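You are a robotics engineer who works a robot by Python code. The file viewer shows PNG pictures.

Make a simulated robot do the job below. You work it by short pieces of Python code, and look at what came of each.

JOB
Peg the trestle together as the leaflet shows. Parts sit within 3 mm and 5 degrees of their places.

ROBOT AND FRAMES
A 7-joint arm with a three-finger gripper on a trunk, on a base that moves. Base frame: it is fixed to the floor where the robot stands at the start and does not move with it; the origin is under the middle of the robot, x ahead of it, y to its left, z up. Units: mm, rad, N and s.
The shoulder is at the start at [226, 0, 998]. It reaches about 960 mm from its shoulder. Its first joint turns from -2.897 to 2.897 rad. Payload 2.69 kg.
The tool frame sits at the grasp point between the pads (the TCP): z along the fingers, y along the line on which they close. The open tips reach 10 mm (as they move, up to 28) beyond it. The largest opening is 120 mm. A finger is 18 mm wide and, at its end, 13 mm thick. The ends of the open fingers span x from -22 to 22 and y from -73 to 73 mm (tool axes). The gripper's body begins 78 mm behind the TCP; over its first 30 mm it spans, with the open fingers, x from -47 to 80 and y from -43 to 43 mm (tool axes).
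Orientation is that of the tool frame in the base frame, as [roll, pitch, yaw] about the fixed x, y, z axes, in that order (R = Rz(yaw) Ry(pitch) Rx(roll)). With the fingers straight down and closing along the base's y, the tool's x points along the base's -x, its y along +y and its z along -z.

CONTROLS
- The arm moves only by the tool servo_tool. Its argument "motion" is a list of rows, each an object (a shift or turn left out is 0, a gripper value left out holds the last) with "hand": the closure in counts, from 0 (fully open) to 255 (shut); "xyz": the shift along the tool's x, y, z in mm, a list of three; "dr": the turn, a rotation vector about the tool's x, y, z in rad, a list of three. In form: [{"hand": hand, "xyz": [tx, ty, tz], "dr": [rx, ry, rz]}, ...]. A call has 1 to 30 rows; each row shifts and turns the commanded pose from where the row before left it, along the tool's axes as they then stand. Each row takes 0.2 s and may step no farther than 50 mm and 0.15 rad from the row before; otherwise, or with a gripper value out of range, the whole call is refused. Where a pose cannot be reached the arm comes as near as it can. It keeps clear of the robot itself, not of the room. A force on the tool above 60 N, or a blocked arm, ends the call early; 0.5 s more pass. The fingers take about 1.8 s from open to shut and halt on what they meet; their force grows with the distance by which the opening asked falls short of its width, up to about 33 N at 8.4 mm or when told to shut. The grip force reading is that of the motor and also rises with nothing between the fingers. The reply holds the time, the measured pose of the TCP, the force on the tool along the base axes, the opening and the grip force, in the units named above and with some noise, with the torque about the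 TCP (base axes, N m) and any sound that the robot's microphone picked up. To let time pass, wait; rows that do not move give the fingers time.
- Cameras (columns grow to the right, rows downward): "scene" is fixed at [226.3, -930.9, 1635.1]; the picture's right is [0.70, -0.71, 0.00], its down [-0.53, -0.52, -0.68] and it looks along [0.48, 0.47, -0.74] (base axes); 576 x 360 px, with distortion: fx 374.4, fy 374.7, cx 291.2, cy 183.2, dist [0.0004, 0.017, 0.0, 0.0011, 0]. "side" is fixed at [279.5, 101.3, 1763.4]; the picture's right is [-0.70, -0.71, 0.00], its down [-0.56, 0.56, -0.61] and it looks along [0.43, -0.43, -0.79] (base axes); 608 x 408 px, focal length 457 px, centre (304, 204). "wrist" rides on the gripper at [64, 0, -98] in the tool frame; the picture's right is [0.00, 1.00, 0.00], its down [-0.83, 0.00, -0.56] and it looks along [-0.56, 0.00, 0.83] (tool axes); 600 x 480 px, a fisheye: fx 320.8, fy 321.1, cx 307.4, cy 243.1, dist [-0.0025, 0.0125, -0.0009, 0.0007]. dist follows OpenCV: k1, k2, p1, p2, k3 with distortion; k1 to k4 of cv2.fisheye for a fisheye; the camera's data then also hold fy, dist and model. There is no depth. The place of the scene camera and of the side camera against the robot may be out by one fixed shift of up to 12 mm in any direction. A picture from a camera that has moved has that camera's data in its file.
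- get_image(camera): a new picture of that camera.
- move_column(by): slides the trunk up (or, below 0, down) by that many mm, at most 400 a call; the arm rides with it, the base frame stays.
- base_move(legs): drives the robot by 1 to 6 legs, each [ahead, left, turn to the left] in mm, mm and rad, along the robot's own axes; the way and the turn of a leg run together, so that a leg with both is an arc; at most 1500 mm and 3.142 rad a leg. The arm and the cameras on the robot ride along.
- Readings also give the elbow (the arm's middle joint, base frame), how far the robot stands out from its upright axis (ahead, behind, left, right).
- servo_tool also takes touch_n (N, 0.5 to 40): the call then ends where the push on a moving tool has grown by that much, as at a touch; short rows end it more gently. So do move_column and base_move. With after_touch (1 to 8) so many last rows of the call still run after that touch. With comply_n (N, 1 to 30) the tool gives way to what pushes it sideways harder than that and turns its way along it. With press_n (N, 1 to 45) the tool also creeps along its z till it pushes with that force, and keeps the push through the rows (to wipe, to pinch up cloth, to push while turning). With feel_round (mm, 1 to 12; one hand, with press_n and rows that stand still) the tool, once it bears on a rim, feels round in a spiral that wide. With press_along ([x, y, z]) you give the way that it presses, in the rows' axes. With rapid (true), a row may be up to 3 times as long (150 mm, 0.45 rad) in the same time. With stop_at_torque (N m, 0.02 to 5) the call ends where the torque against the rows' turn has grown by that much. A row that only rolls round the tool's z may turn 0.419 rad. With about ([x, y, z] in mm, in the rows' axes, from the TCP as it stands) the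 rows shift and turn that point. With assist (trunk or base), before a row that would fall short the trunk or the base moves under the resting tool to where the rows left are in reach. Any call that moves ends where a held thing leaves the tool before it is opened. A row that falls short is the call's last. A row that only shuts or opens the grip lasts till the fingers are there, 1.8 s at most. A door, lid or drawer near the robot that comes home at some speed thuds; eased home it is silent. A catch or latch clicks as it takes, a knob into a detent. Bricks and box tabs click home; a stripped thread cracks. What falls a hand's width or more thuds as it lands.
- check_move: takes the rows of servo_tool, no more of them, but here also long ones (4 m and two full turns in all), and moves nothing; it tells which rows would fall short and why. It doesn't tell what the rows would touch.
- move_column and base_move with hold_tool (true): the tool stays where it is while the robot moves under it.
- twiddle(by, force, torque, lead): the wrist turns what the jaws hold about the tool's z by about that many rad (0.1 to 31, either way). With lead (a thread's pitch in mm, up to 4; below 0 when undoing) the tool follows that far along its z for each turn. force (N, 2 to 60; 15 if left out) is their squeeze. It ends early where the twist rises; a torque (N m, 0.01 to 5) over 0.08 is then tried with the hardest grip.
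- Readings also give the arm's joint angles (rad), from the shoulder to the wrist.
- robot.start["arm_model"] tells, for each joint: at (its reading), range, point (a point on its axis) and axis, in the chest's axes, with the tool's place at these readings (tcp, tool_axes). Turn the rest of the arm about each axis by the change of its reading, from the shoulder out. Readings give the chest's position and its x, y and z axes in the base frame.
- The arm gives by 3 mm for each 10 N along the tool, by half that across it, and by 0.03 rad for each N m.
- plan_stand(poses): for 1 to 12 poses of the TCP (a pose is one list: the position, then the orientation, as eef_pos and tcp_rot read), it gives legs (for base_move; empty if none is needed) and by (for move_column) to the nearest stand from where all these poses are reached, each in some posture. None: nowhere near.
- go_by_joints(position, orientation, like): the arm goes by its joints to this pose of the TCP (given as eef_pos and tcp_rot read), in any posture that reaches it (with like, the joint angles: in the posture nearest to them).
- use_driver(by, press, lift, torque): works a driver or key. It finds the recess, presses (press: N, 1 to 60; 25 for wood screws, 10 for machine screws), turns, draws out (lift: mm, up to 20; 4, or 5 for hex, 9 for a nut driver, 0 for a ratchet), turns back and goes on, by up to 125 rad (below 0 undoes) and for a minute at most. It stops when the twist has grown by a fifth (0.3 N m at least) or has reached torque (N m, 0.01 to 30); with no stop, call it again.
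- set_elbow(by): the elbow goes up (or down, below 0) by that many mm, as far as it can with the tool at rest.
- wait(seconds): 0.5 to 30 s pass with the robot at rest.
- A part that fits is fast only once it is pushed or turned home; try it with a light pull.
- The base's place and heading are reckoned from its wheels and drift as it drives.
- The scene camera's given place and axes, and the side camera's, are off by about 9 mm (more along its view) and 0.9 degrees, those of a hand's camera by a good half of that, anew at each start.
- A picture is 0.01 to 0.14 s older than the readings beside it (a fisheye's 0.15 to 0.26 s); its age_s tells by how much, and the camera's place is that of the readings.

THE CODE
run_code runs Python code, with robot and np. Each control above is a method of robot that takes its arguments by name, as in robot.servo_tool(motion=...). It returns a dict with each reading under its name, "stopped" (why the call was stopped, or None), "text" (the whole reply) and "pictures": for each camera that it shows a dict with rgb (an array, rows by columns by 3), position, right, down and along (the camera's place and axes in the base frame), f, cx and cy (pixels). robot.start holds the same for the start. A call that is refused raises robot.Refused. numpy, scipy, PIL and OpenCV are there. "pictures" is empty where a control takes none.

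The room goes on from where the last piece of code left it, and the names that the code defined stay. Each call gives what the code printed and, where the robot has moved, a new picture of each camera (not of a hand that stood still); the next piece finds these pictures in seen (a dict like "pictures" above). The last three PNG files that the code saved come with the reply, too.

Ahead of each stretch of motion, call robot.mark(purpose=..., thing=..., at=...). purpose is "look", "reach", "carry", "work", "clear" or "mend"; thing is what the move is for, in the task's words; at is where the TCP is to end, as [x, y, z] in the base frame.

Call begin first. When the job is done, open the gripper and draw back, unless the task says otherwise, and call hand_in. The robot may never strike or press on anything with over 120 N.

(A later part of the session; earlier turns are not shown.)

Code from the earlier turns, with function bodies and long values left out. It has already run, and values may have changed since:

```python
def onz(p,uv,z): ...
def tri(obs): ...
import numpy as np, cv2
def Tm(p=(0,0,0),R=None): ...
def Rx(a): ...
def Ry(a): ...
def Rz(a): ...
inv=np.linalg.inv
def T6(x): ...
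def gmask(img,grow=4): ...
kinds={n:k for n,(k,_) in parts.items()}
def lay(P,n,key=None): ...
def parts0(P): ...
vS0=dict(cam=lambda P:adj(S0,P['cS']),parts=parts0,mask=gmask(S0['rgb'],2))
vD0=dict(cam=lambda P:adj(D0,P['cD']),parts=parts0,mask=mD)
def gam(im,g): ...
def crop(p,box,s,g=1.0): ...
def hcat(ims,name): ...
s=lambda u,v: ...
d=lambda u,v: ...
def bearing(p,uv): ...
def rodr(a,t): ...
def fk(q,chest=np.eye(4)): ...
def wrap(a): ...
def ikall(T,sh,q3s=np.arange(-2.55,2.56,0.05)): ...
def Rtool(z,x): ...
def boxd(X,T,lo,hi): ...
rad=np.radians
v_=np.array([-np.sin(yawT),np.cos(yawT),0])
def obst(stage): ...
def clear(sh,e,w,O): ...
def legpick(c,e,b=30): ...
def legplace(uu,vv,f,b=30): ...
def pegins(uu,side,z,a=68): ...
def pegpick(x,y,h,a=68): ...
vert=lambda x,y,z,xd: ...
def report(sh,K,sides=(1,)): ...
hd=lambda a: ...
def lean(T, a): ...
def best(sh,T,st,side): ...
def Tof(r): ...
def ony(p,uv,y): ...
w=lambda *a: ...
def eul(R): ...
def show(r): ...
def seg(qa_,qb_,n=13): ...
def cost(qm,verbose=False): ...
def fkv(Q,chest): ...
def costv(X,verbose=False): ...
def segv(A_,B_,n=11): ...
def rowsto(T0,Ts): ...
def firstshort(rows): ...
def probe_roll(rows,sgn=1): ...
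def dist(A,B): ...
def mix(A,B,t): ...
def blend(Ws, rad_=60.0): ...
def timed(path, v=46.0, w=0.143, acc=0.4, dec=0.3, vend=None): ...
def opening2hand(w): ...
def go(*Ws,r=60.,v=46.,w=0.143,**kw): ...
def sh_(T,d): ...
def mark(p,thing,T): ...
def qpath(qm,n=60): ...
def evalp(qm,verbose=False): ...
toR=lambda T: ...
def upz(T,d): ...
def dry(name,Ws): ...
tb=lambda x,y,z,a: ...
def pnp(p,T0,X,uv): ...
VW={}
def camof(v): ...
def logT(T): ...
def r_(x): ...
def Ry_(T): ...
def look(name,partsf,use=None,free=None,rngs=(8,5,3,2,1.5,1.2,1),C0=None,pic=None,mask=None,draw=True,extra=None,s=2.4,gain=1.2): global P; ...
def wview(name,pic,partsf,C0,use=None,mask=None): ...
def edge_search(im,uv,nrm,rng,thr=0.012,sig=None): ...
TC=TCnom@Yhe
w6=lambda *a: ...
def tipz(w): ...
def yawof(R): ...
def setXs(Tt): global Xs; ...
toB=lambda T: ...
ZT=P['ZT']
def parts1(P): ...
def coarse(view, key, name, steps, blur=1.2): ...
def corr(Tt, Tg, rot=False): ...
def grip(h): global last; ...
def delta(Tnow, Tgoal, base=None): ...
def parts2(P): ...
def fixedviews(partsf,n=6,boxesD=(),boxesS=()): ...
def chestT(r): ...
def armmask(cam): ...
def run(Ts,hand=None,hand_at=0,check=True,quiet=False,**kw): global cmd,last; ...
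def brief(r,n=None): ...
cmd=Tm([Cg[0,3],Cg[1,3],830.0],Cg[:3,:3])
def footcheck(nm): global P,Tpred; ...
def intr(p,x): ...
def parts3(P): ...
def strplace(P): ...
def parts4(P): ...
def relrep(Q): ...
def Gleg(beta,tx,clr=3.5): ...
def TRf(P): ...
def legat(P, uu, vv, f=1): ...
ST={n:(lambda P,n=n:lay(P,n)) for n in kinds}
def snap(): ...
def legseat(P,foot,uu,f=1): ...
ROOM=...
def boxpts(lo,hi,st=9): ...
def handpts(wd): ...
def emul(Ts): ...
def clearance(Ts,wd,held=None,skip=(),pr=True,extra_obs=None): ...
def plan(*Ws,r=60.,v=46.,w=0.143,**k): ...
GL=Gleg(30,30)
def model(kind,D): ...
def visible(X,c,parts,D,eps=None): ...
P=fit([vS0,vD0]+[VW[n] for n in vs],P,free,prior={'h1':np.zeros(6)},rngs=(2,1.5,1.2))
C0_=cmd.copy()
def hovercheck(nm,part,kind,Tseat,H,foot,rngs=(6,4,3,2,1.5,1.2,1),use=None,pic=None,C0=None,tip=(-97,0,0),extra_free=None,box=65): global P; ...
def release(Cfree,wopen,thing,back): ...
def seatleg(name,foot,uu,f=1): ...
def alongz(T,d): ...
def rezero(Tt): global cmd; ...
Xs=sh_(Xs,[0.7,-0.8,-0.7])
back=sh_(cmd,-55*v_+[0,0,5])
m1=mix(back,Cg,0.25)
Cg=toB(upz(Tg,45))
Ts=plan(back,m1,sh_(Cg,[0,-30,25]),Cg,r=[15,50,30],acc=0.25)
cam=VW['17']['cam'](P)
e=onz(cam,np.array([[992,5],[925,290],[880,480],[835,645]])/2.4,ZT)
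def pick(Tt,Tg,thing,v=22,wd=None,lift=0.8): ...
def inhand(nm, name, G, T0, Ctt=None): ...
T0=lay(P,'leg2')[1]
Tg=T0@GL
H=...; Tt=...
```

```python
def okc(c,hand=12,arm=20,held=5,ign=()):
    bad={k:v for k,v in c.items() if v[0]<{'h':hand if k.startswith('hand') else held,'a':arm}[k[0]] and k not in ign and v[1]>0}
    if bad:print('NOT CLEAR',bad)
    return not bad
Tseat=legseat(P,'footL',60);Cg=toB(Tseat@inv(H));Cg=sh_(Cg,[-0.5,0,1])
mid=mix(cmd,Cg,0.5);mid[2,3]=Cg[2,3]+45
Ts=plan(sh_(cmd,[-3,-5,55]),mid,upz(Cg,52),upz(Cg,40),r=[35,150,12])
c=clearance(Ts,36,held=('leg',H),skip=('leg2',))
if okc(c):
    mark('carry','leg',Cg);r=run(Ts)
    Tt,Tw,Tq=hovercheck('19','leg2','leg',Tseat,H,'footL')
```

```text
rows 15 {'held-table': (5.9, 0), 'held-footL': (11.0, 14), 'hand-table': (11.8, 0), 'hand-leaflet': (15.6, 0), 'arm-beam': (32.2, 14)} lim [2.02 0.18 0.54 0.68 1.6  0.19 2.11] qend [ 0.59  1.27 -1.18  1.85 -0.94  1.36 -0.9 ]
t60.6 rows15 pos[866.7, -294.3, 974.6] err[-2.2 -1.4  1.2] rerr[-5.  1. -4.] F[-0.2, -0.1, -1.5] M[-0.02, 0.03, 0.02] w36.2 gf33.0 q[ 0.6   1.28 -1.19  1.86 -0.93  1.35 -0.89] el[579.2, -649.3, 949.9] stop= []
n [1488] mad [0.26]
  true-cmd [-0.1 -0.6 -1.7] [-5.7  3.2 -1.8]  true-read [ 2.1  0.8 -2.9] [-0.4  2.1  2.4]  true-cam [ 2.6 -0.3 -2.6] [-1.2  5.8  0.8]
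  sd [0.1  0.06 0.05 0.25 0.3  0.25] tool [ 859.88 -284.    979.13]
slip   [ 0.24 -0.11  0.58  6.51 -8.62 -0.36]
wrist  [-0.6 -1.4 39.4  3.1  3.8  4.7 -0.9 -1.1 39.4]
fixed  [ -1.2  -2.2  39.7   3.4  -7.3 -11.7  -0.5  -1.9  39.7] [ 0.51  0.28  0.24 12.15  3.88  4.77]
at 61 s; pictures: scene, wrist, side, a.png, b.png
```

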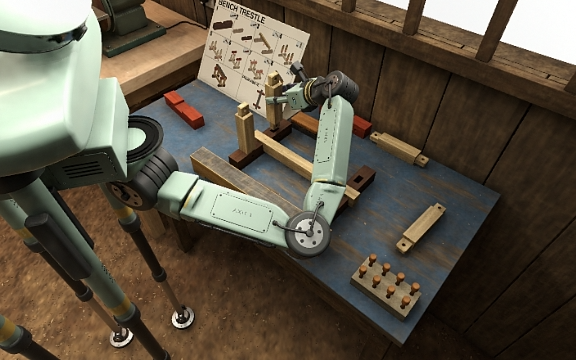

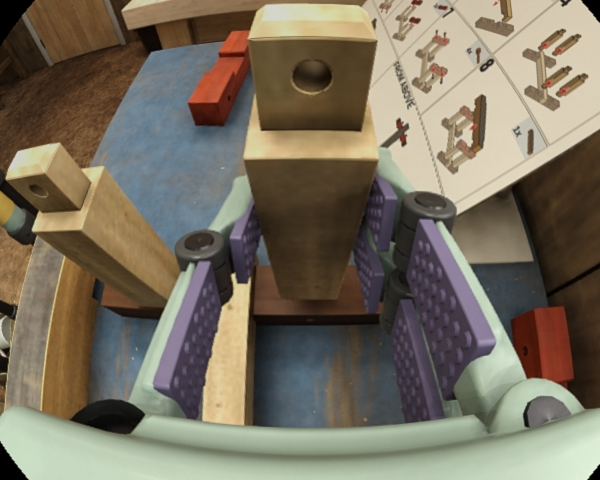

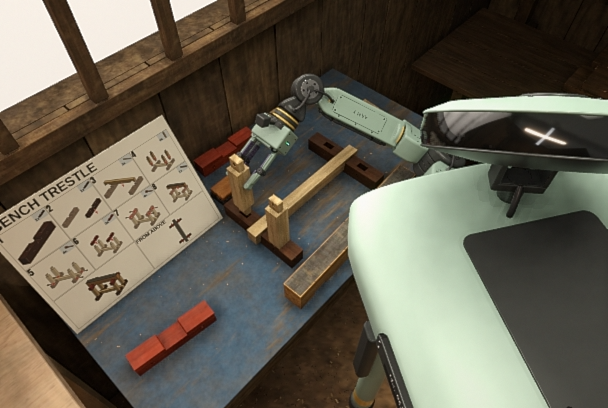

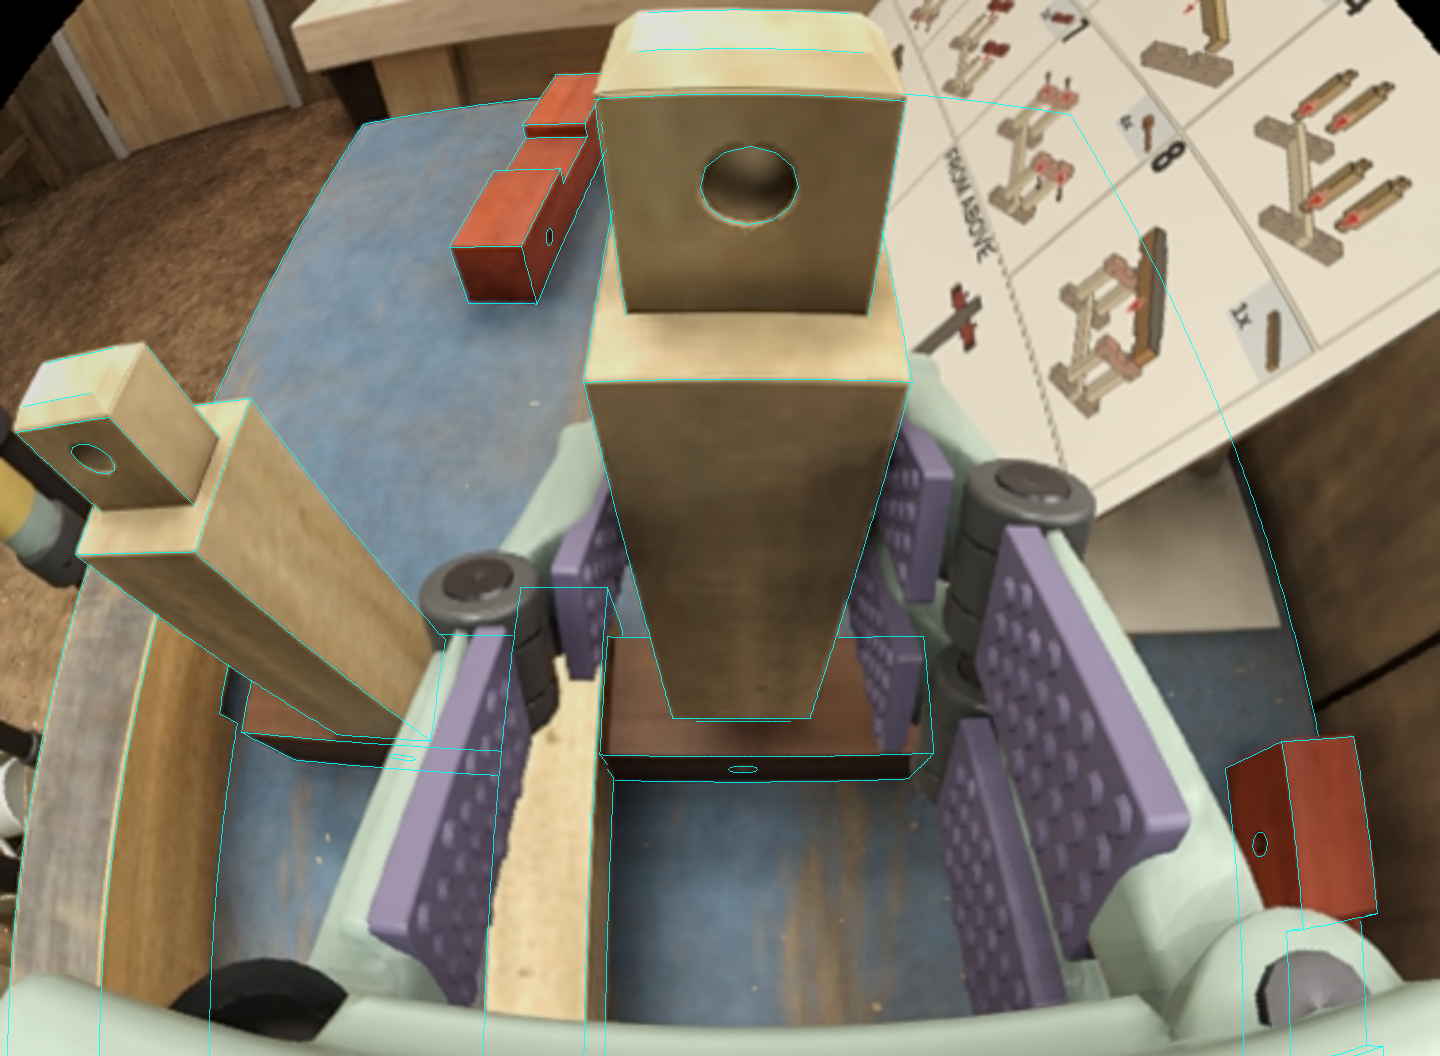

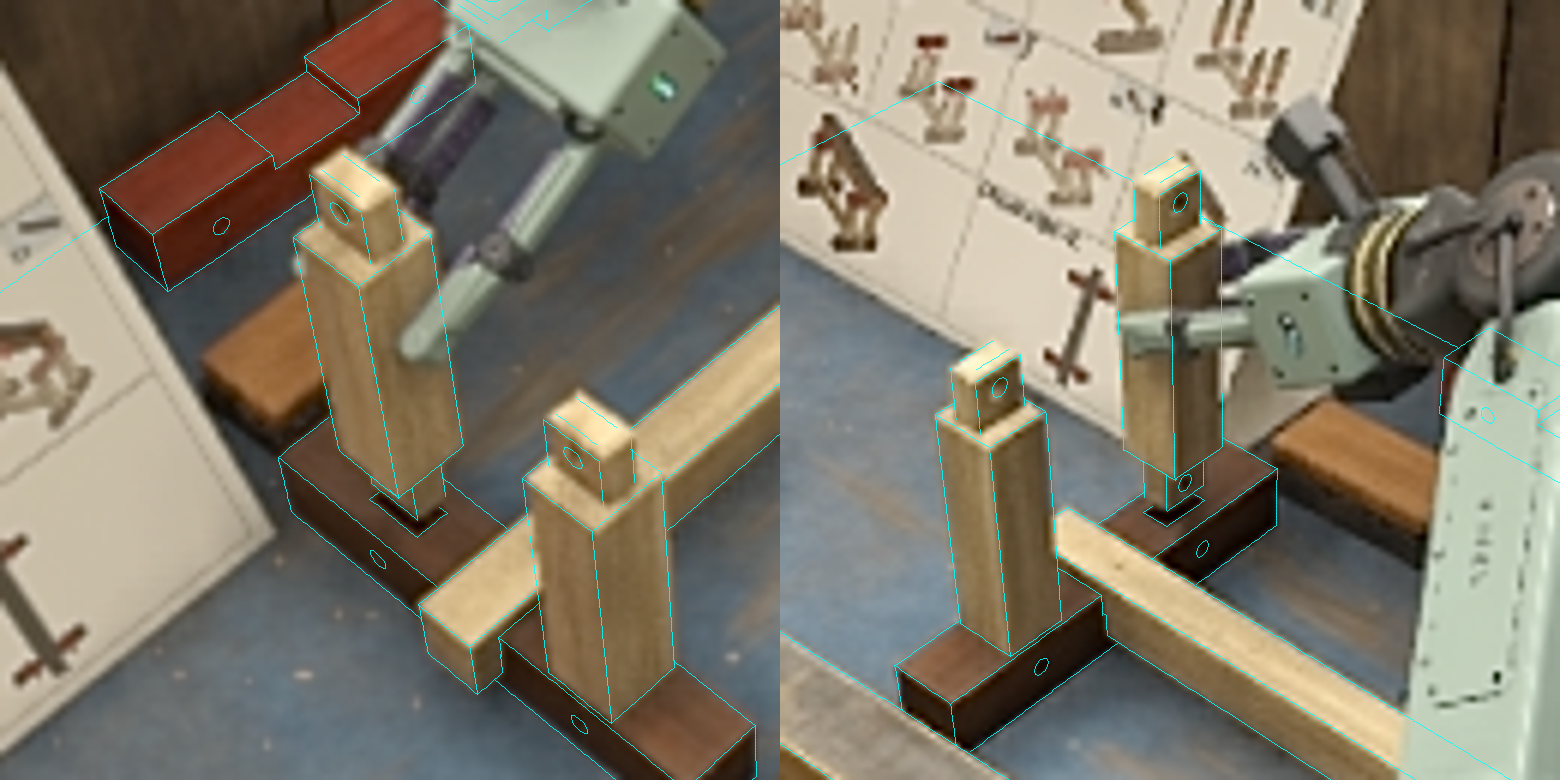

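```python
def elbowclear(Ts):
    em=emul(Ts);out=[]
    for q,O in em:
        A=fk(q,Xs@chestT(last))[2][3];e1=np.cross(A,[1,0,0]);e1/=np.linalg.norm(e1);e2=np.cross(A,e1)
        X=np.array([O[3]+s_*A+53*(np.cos(t)*e1+np.sin(t)*e2) for s_ in(-55,0,55) for t in np.linspace(0,6.28,24)])
        d={n:min(boxd(X,T,lo,hi).min() for lo,hi in model(k,P)[1]) for n,(k,T) in snap()(P).items()}
        n=min(d,key=d.get);out.append((round(d[n]),n,O[3].round()))
    return min(out,key=lambda t:t[0])
Tn=Tm(mix(Tw,Tq,0.3)[:3,3],mix(Tw,Tq,0.15)[:3,:3]);Cs=delta(Tn,Tseat)
Ts=plan(upz(Cs,36.5),upz(Cs,-8),r=0,v=12);print(elbowclear(Ts));c=clearance(Ts,36,skip=('leg2',))
```

```text
(8, 'beam', array([ 564., -640.,  926.]))
rows 7 {'arm-beam': (18.1, 6)} lim [2.24 0.89 1.3  0.71 1.86 0.66 2.04] qend [ 0.62  1.2  -1.26  1.86 -1.    1.34 -0.96]
at 61 s; pictures: none, as the robot has not moved
```

```python
H=hovercheck.H
r=robot.set_elbow(by=70);last=r;brief(r)
Tt,Tw,Tq=hovercheck('20','leg2','leg',Tseat,H,'footL')
```

```text
t61.7 rowsNone pos[866.9, -294.1, 974.2] err[-2.  -1.2  0.8] rerr[-3.  2. -5.] F[-0.2, 0.9, -1.1] M[0.0, -0.03, -0.05] w36.2 gf32.5 q[ 0.67  1.5  -1.37  1.86 -0.71  1.18 -1.05] el[567.1, -672.4, 1016.8] stop= []
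n [1492] mad [0.24]
  true-cmd [ 0.  -0.9 -2. ] [-7.7 -0.3 -8.1]  true-read [ 2.   0.3 -2.8] [-4.4 -2.  -2.7]  true-cam [ 2.5 -0.7 -2.6] [-2.5  1.8 -5.2]
  sd [0.09 0.06 0.05 0.25 0.29 0.24] tool [ 860.02 -284.28  978.85]
slip   [ 0.04 -0.01  0.02  1.44 -0.05  0.29]
wrist  [-0.2 -1.7 39.2  1.   0.1 -0.1 -0.2 -1.6 39.2]
fixed  [-1.1 -2.7 39.5  0.9 -7.2 -9.6 -0.4 -2.6 39.5] [ 0.56  0.29  0.26 12.08  4.24  4.88]
at 62 s; pictures: scene, wrist, side, a.png, b.png
```

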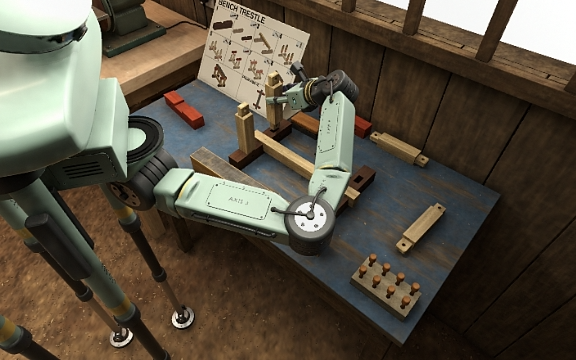

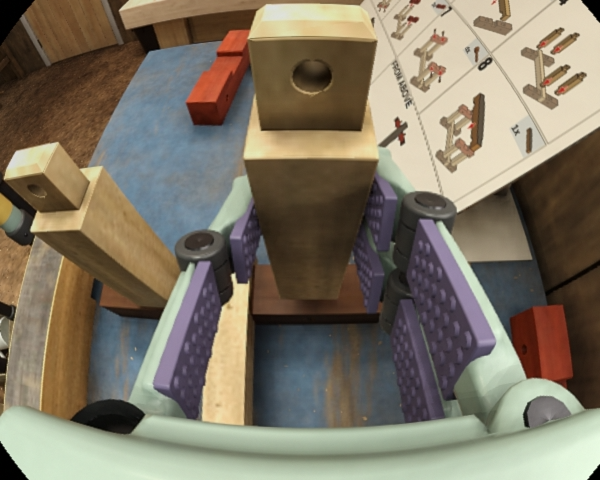

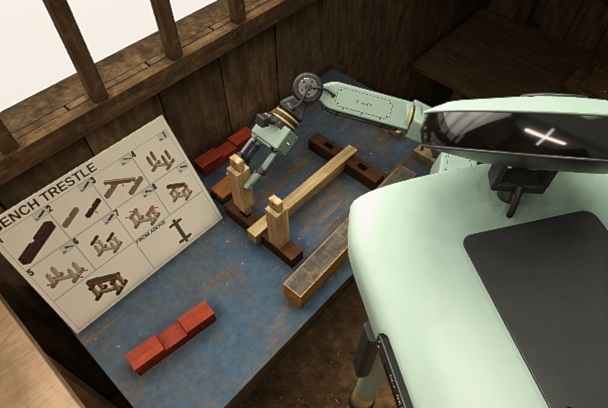

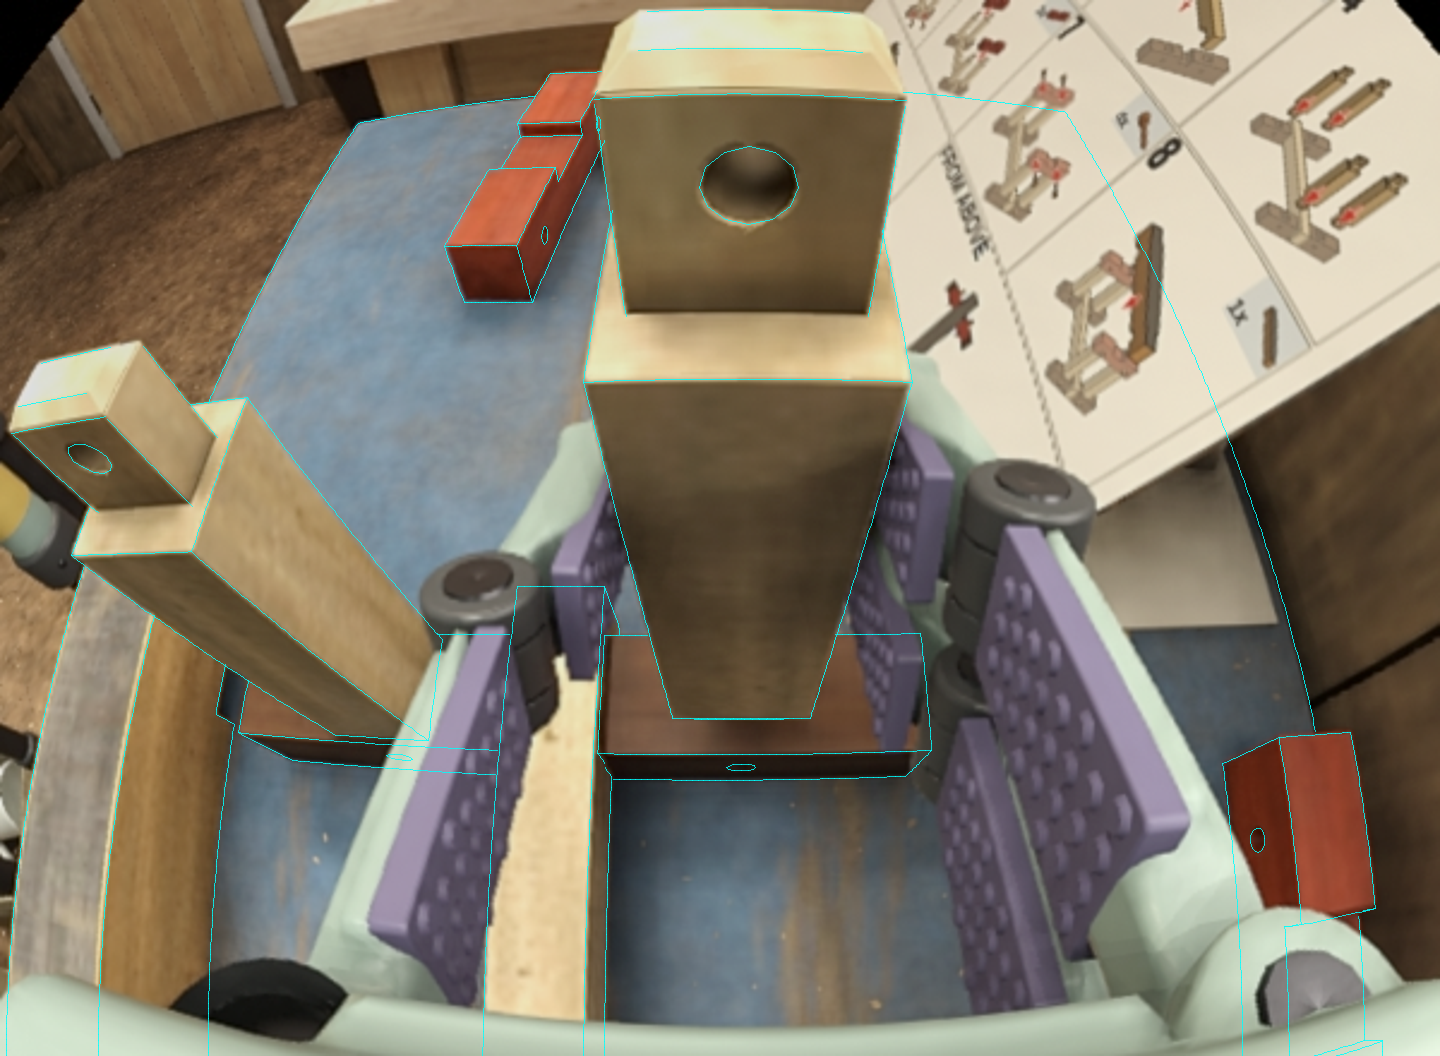

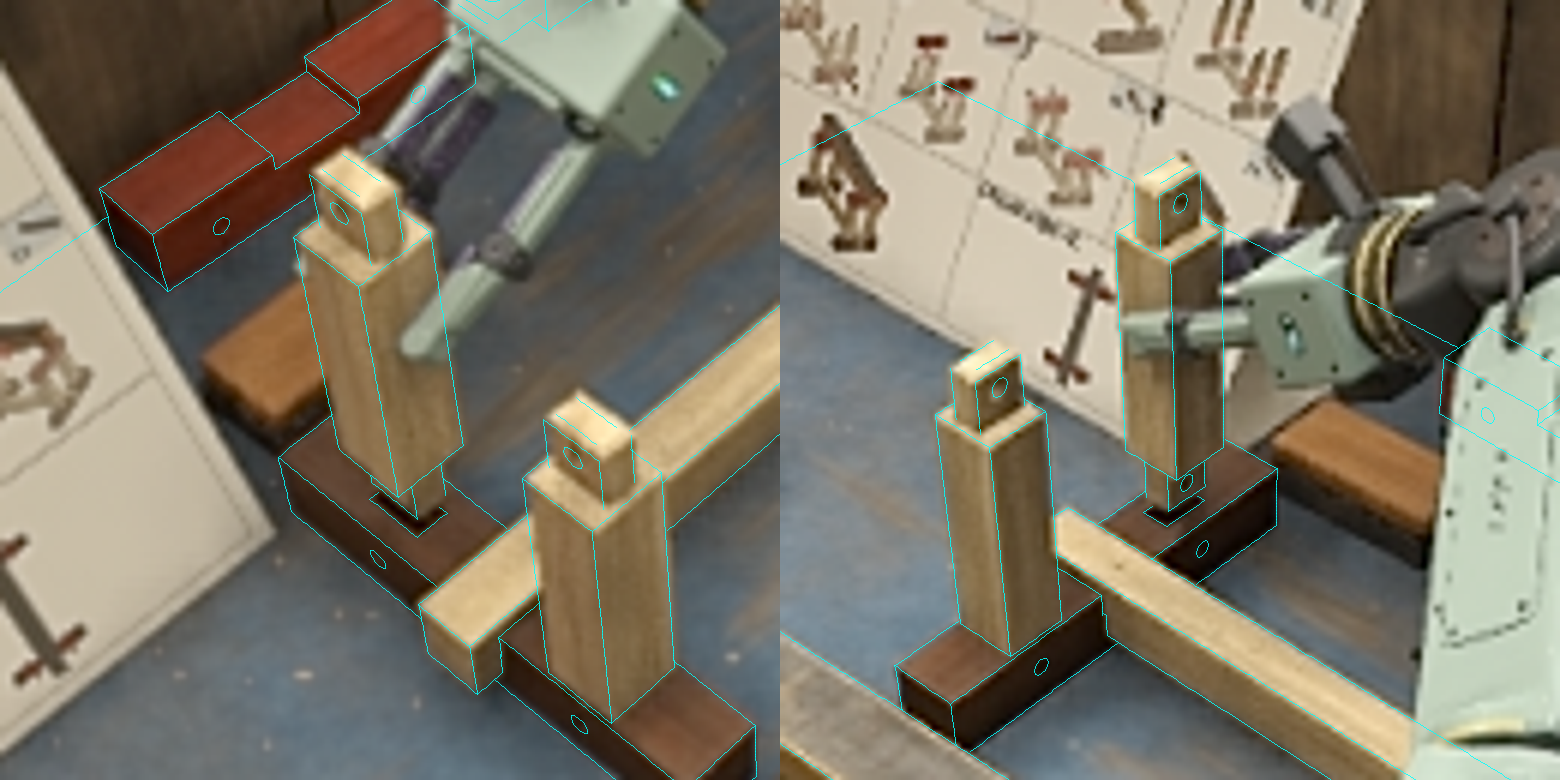

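```python
def insert_down(Tn,Tseat,thing,press=5,v=12,touch=6,tol=4.5):
    h=Tn[2,3]-Tseat[2,3];Cs=delta(Tn,Tseat);mark('carry',thing,Cs)
    r=go(upz(Cs,h-2.5),upz(Cs,-5),r=0,v=v,touch_n=touch);left=cmd[2,3]-Cs[2,3];print('left',round(left,1))
    C0_=cmd.copy()
    if left<tol:
        mark('work',thing,Cs);run([upz(C0_,-press/2),upz(C0_,-press),upz(C0_,-press),upz(C0_,-press)],check=False)
    return C0_,left
H=hovercheck.H
C0_,left=insert_down(Tm(mix(Tw,Tq,0.2)[:3,3],mix(Tw,Tq,0.15)[:3,:3]),Tseat,'leg')
Tt,Tw,Tq=hovercheck('21','leg2','leg',Tseat,H,'footL')
```

```text
t64.3 rows7 pos[868.0, -291.4, 935.5] err[-1.3 -0.4  0. ] rerr[-2. -0. -7.] F[0.2, 0.3, 0.7] M[0.02, 0.01, -0.01] w36.2 gf32.5 q[ 0.67  1.44 -1.43  1.87 -0.77  1.16 -1.09] el[559.8, -669.3, 997.2] stop=stopped in row 7: the force on the tool changed by as much as was asked; the commanded pose now lies on the ro []
left 1.3
t65.1 rows4 pos[868.1, -291.7, 935.5] err[-1.2 -0.7  5. ] rerr[ 1.  2. -6.] F[0.8, 0.5, 10.3] M[-0.02, 0.08, 0.01] w36.2 gf32.9 q[ 0.67  1.44 -1.43  1.87 -0.77  1.16 -1.09] el[559.7, -671.5, 993.2] stop= ['mean force: [1.11, -0.01, 10.13]']
n [1492] mad [0.26]
  true-cmd [ 0.3 -0.8  1.3] [-3.7 -1.9 -9.4]  true-read [ 1.5 -0.  -3.7] [-4.5 -3.7 -3.2]  true-cam [ 2.3 -1.2 -4.7] [-4.6  1.9 -2. ]
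  sd [0.08 0.06 0.05 0.24 0.27 0.23] tool [ 860.61 -282.2   939.23]
slip   [ 0.08  0.09  0.08  0.8  -0.04 -1.25]
wrist  [ 0.4  0.3 -0.3  3.9  0.6  0.9  0.3  0.7 -0.3]
fixed  [-0.5 -0.7  0.7  0.2 -9.4 -8.   0.4 -0.7  0.7] [ 0.64  0.32  0.26 11.85  5.28  5.36]
at 65 s; pictures: scene, wrist, side, a.png, b.png
```

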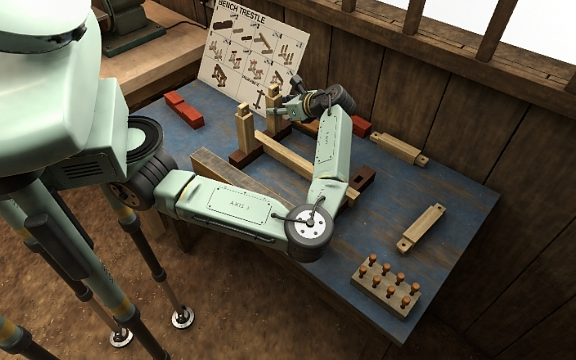

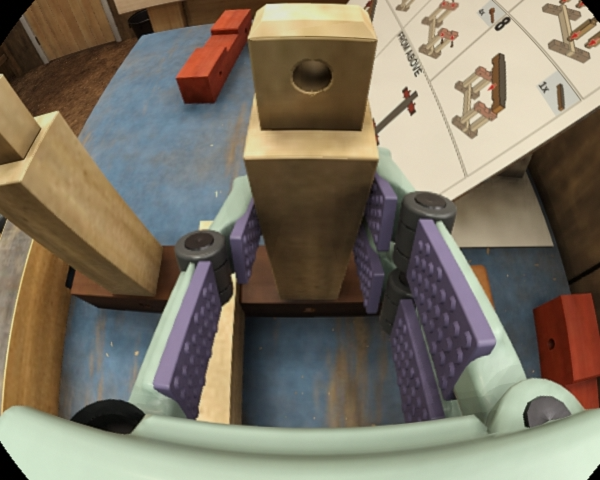

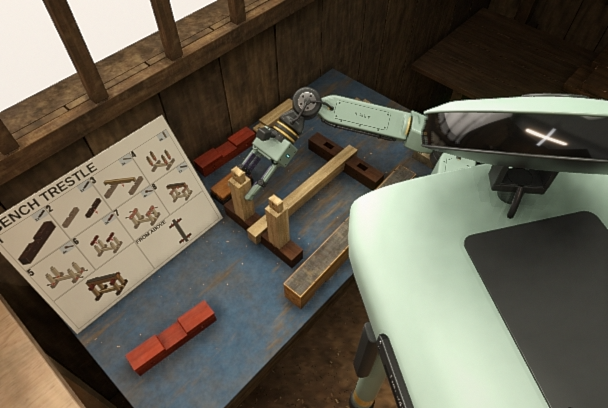

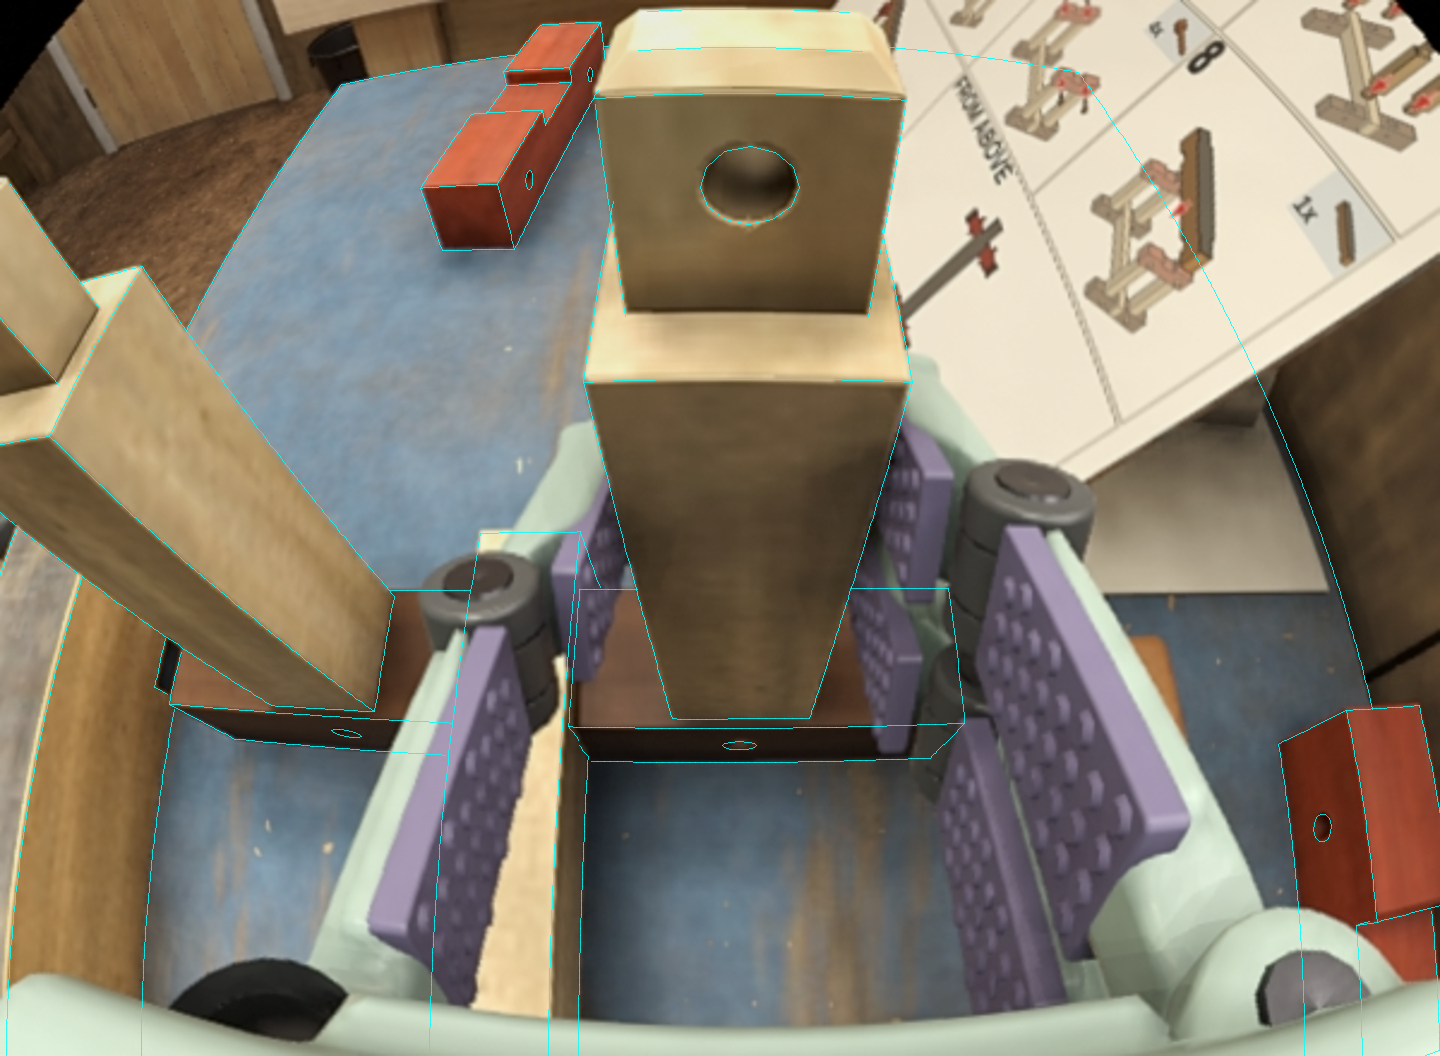

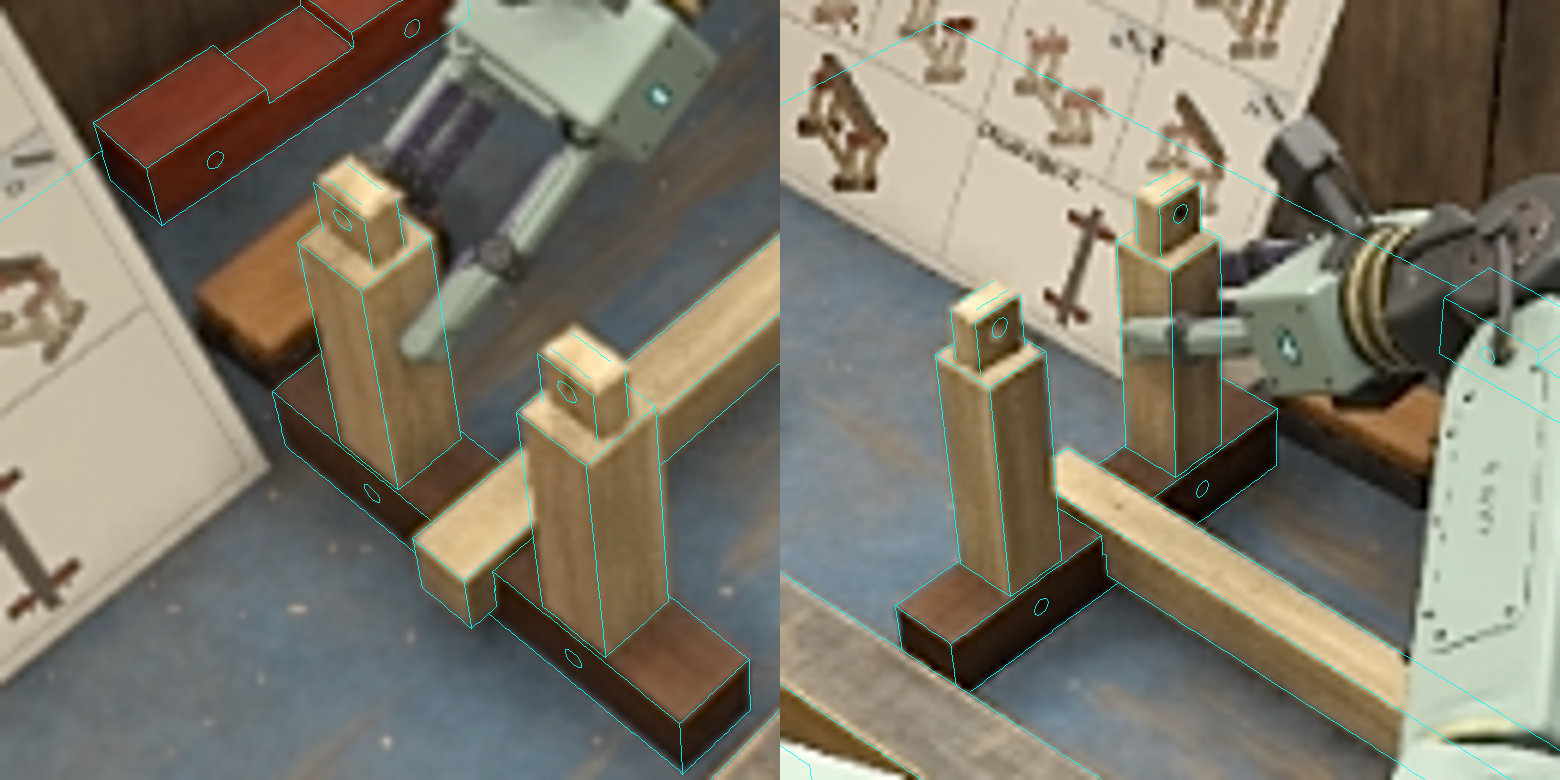

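```python
back=sh_(C0_,-50*v_+[0,0,5])
r=release(upz(C0_,-1),56,'leg',back);seatleg('leg2','footL',60)
Tt=look('22',snap(),free={'sleg2':[.4,.5,.5,.02,.01,.01]},rngs=(10,7,5,3,2,1.5,1.2,1),C0=Tt@TC,draw=False);print(P['sleg2']*[1,1,1,1e3,1e3,1e3]);rezero(Tt)
cS=vS0['cam'](P);cD=vD0['cam'](P)
s=lambda u,v:np.array([290+u/5.5,v/5.5]); d=lambda u,v:np.array([u/4,v/4])
for nm,a,b in [('gapA',s(565,122),d(846,114)),('post1',s(330,69),d(692,243)),('post2',s(670,196),d(949,98))]:print(nm,*tri([(cS,a),(cD,b)]))
for a,b in [(s(200,540),d(670,460)),(s(443,660),d(928,525)),(s(735,825),d(1118,410)),(s(1065,1012),d(1283,300))]:
    (o1,r1),(o2,r2)=bearing(cS,a),bearing(cD,b);t=np.linalg.solve(np.c_[r1,-r2],o2-o1);print('wall',o1+t[0]*r1)
ROOM['wall']=(Tm([1130,-440,0],Rz(rad(2.47))),[0,-2000,0],[100,2000,2000]);ROOM['sill']=(Tm([1112,-440,0],Rz(rad(2.47))),[0,-2000,1065],[100,2000,1145])
def wristclear(Ts):
    out={}
    for i,(q,O) in enumerate(emul(Ts)):
        A=fk(q,Xs@chestT(last))[2][5];e1=np.cross(A,[0,0,1]);e1/=np.linalg.norm(e1);e2=np.cross(A,e1)
        X=np.array([O[5]+s_*A+44*(np.cos(t)*e1+np.sin(t)*e2) for s_ in(-44,44) for t in np.linspace(0,6.28,24)])
        for n in('wall','sill','leaflet','prop'):out[n]=min(out.get(n,(1e9,)),(round(boxd(X,*ROOM[n]).min()),i))
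    return out
T0=lay(P,'leg3')[1]
for lam in(4,6,8):
    G3=Tm([0,0,0],Rx(rad(-lam)))@Gleg(30,30,4.5);Tg=T0@G3;print(lam,Tg[:3,2])
    back=sh_(cmd,-55*v_+[0,0,5]);Ch=toB(alongz(Tg,-48))
    m1=mix(back,Ch,0.6);m1[:3,3]=[980,-500,930]
    Ts=plan(back,m1,sh_(Ch,[-14,0,10]),Ch,r=[15,70,10],acc=0.25)
    print(wristclear(Ts+[toB(Tg)]),elbowclear(Ts));c=clearance(Ts+[toB(Tg)],56)
```

```text
t67.0 rowsNone pos[868.1, -291.6, 935.6] err[-1.2 -0.6  1.1] rerr[-0.  2. -6.] F[0.6, 0.8, 0.0] M[0.01, 0.01, 0.02] w56.3 gf0.0 q[ 0.67  1.44 -1.43  1.87 -0.77  1.16 -1.09] el[559.7, -671.5, 993.2] stop= ['mean force: [0.2, 0.08, 0.22]']
n [1475] mad [0.21]
  true-cmd [ 0.3 -0.7 -2.6] [-5.2 -1.  -8.9]  true-read [ 1.5 -0.1 -3.7] [-4.9 -2.8 -2.7]  true-cam [ 2.2 -1.3 -4.6] [-4.4  2.1 -2.2]
  sd [0.08 0.06 0.04 0.24 0.27 0.22] tool [ 860.64 -282.14  939.36]
[ -0.39  -0.76  -1.13 -12.65  -6.03  -2.15]
gapA [1140.32 -439.57 1154.03] [array([ 0., -0.]), array([0., 0.])]
post1 [1120.61 -309.54 1142.81] [array([-0.6,  1.1]), array([-0.5, -1.4])]
post2 [1128.8  -507.54 1142.27] [array([-0.5,  0.8]), array([-0.3, -0.9])]
wall [1121.35 -256.92]
wall [1133.05 -439.96]
wall [1140.64 -639.48]
wall [1147.14 -836.65]
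4 [ 0.08 -0.5  -0.86]
{'wall': (15, 16), 'sill': (-2, 16), 'leaflet': (134, 15), 'prop': (134, 15)} (82, 'beam', array([ 554., -666.,  999.]))
rows 17 {'arm-sill': (4.4, 15), 'hand-wall': (8.5, 16), 'hand-table': (8.5, 16), 'hand-leg3': (8.8, 16), 'hand-leg2': (9.5, 0), 'hand-sill': (16.6, 15), 'arm-wall': (19.5, 16)} lim [2.15 0.24 0.57 0.72 1.2  0.48 1.78] qend [ 0.05  1.8  -2.    1.01 -1.66  1.45 -1.19]
6 [ 0.11 -0.5  -0.86]
{'wall': (22, 16), 'sill': (5, 16), 'leaflet': (134, 15), 'prop': (134, 15)} (82, 'beam', array([ 554., -666.,  999.]))
rows 17 {'hand-leg3': (8.2, 16), 'hand-table': (8.8, 16), 'hand-leg2': (9.5, 0), 'hand-wall': (9.5, 16), 'arm-sill': (12.1, 16), 'arm-wall': (27.3, 16)} lim [2.15 0.24 0.58 0.72 1.18 0.51 1.79] qend [ 0.07  1.81 -1.99  1.06 -1.68  1.43 -1.15]
8 [ 0.14 -0.49 -0.86]
{'wall': (30, 16), 'sill': (13, 16), 'leaflet': (135, 15), 'prop': (135, 15)} (82, 'beam', array([ 554., -666.,  999.]))
rows 17 {'hand-table': (7.4, 16), 'hand-leg3': (7.7, 16), 'hand-leg2': (9.5, 0), 'hand-wall': (10.6, 16), 'arm-sill': (19.9, 16), 'arm-wall': (35.1, 16)} lim [2.15 0.24 0.59 0.72 1.15 0.53 1.8 ] qend [ 0.1   1.81 -1.98  1.11 -1.71  1.41 -1.11]
at 67 s; pictures: scene, wrist, side
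```

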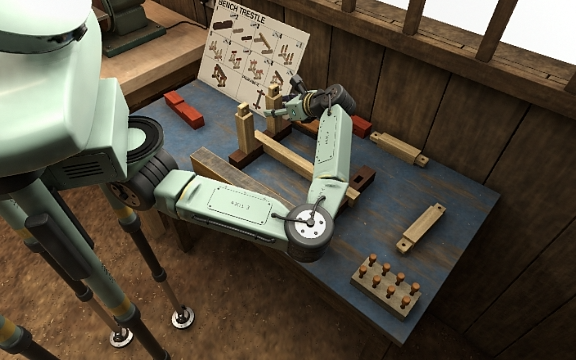

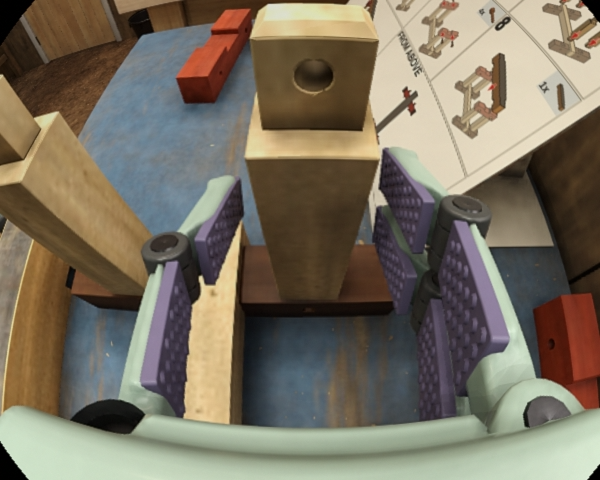

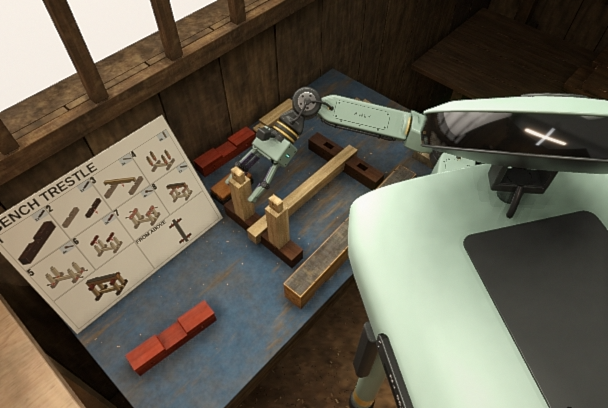

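```python
P['sleg2']=np.zeros(6)
G3=Tm([0,0,0],Rx(rad(-7)))@Gleg(30,30,4.0);Tg=T0@G3
back=sh_(cmd,-55*v_+[0,0,5]);Ch=toB(alongz(Tg,-48));m1=mix(back,Ch,0.6);m1[:3,3]=[980,-500,930]
Ts=plan(back,m1,sh_(Ch,[-16,0,10]),Ch,r=[15,70,10],acc=0.25,dec=0.2)
mark('reach','leg',toB(Tg));r=run(Ts)
Tt=look('23',snap(),free={'leg30':[3,3,1]},rngs=(6,4,3,2,1.5,1.2,1));print(P['leg30'])
```

```text
t70.9 rows17 pos[1072.8, -540.2, 880.6] err[-3.2  0.9  3.9] rerr[-4.  5. -2.] F[-0.8, -0.6, 0.2] M[-0.01, -0.03, -0.02] w56.3 gf0.1 q[ 0.09  1.9  -1.96  1.15 -1.64  1.48 -1.1 ] el[701.2, -528.4, 1137.7] stop= []
n [829] mad [0.19]
  true-cmd [-3.3  0.2  2.2] [-5.3  1.6  4.1]  true-read [-0.1 -0.6 -1.7] [-1.7 -3.   6.4]  true-cam [ 2.  -0.4 -2.4] [-1.  -5.3  2.5]
  sd [0.09 0.07 0.06 0.39 0.35 0.32] tool [1067.39 -528.26  886.3 ]
[1080.39 -582.26   92.51]
at 71 s; pictures: scene, wrist, side, a.png
```

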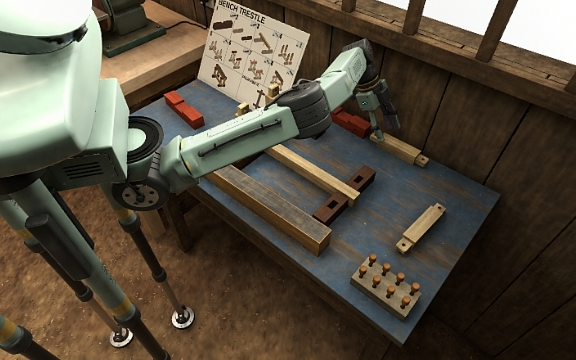

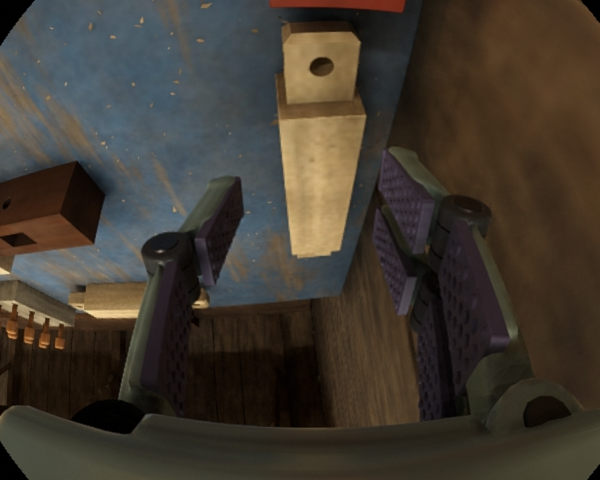

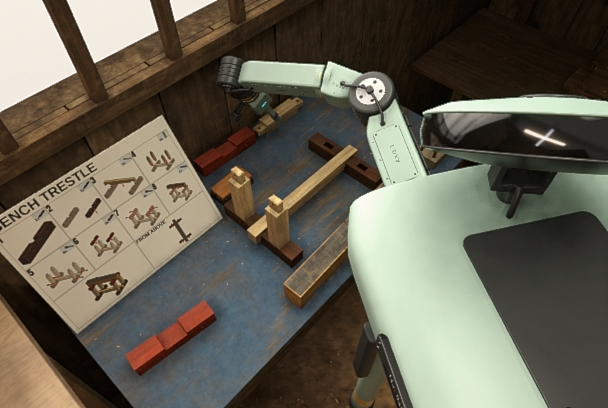

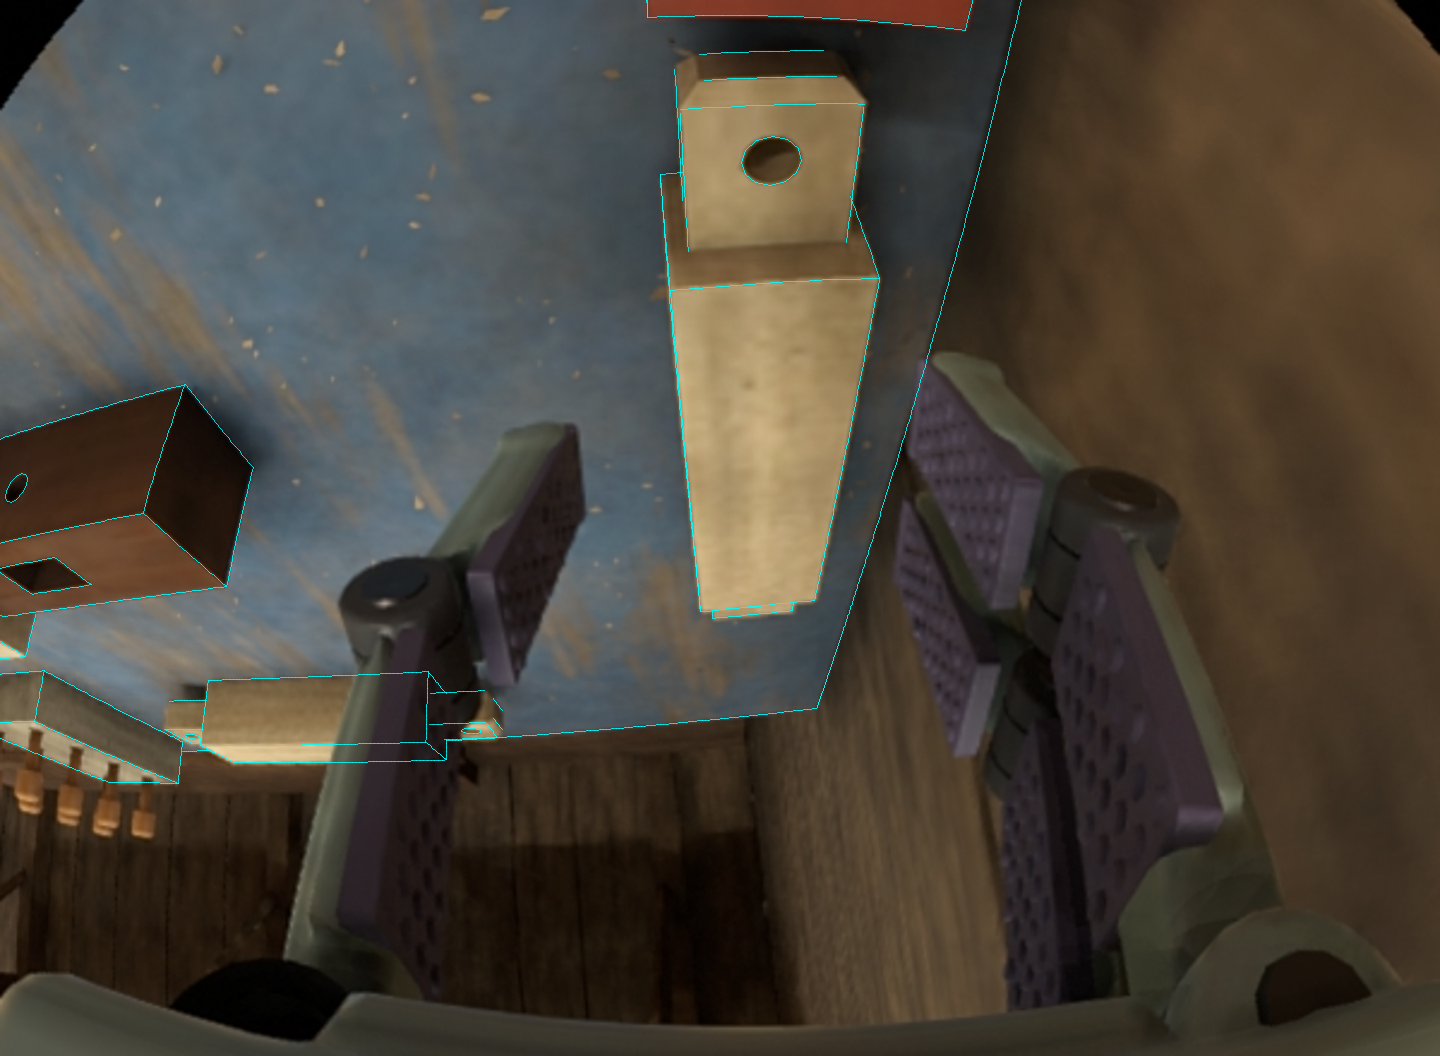

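```python
T0=lay(P,'leg3')[1];Tg=T0@G3
def inhand6(nm,name,H0,Ctt,sg=(1.5,1.5,1.5,.05,.03,.03)):
    key='h'+nm;P[key]=np.zeros(6);kind=kinds[name];P['v'+nm]=np.zeros(6);C0=Ctt@TC;Hc=inv(TC)@H0
    ST[name]=lambda P:(kind,C0@T6(P['v'+nm])@Hc@T6(P[key]))
    Tt=look(nm,snap(),free={key:list(sg)},rngs=(14,10,7,5,3,2,1.5,1.2,1),C0=C0);print(P[key]*[1,1,1,1e3,1e3,1e3])
    return Tt,inv(Tt)@ST[name](P)[1]
if pick(Tt,Tg,'leg',lift=0.3):
    Tt,H=inhand6('24','leg3',inv(Gleg(30,30,3)),Tg);print(logT(inv(T0)@Tt@H)*[1,1,1,1e3,1e3,1e3])
```

```text
t73.3 rows5 pos[1081.1, -565.2, 837.4] err[-3.7  0.2  3.8] rerr[-3.  3. -0.] F[-0.4, -0.5, 0.2] M[0.0, 0.0, 0.03] w56.3 gf0.0 q[ 0.09  1.82 -2.    1.08 -1.68  1.41 -1.13] el[710.5, -529.2, 1111.5] stop= []
t74.2 rowsNone pos[1082.1, -565.1, 837.4] err[-2.7  0.3  3.8] rerr[-3.  3. -0.] F[0.0, -0.3, 0.0] M[0.0, 0.02, 0.0] w36.2 gf32.5 q[ 0.09  1.82 -2.    1.09 -1.68  1.41 -1.13] el[710.5, -529.2, 1111.5] stop= ['mean force: [-0.12, 0.16, -0.31]']
n [741] mad [0.14]
  true-cmd [-3.7 -1.1  2. ] [-7.2 -0.7  7.4]  true-read [-1.  -1.3 -1.8] [-4.6 -3.6  7.9]  true-cam [ 1.  -0.3 -0.7] [-4.7 -8.   4.8]
  sd [0.28 0.11 0.19 0.54 0.73 0.65] tool [1076.16 -553.75  843.05]
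[  0.85   0.39  -0.31  19.21   0.94 -18.76]
[  -0.61    0.74    1.01 -103.41    6.63  -11.01]
at 74 s; pictures: scene, wrist, side, a.png
```

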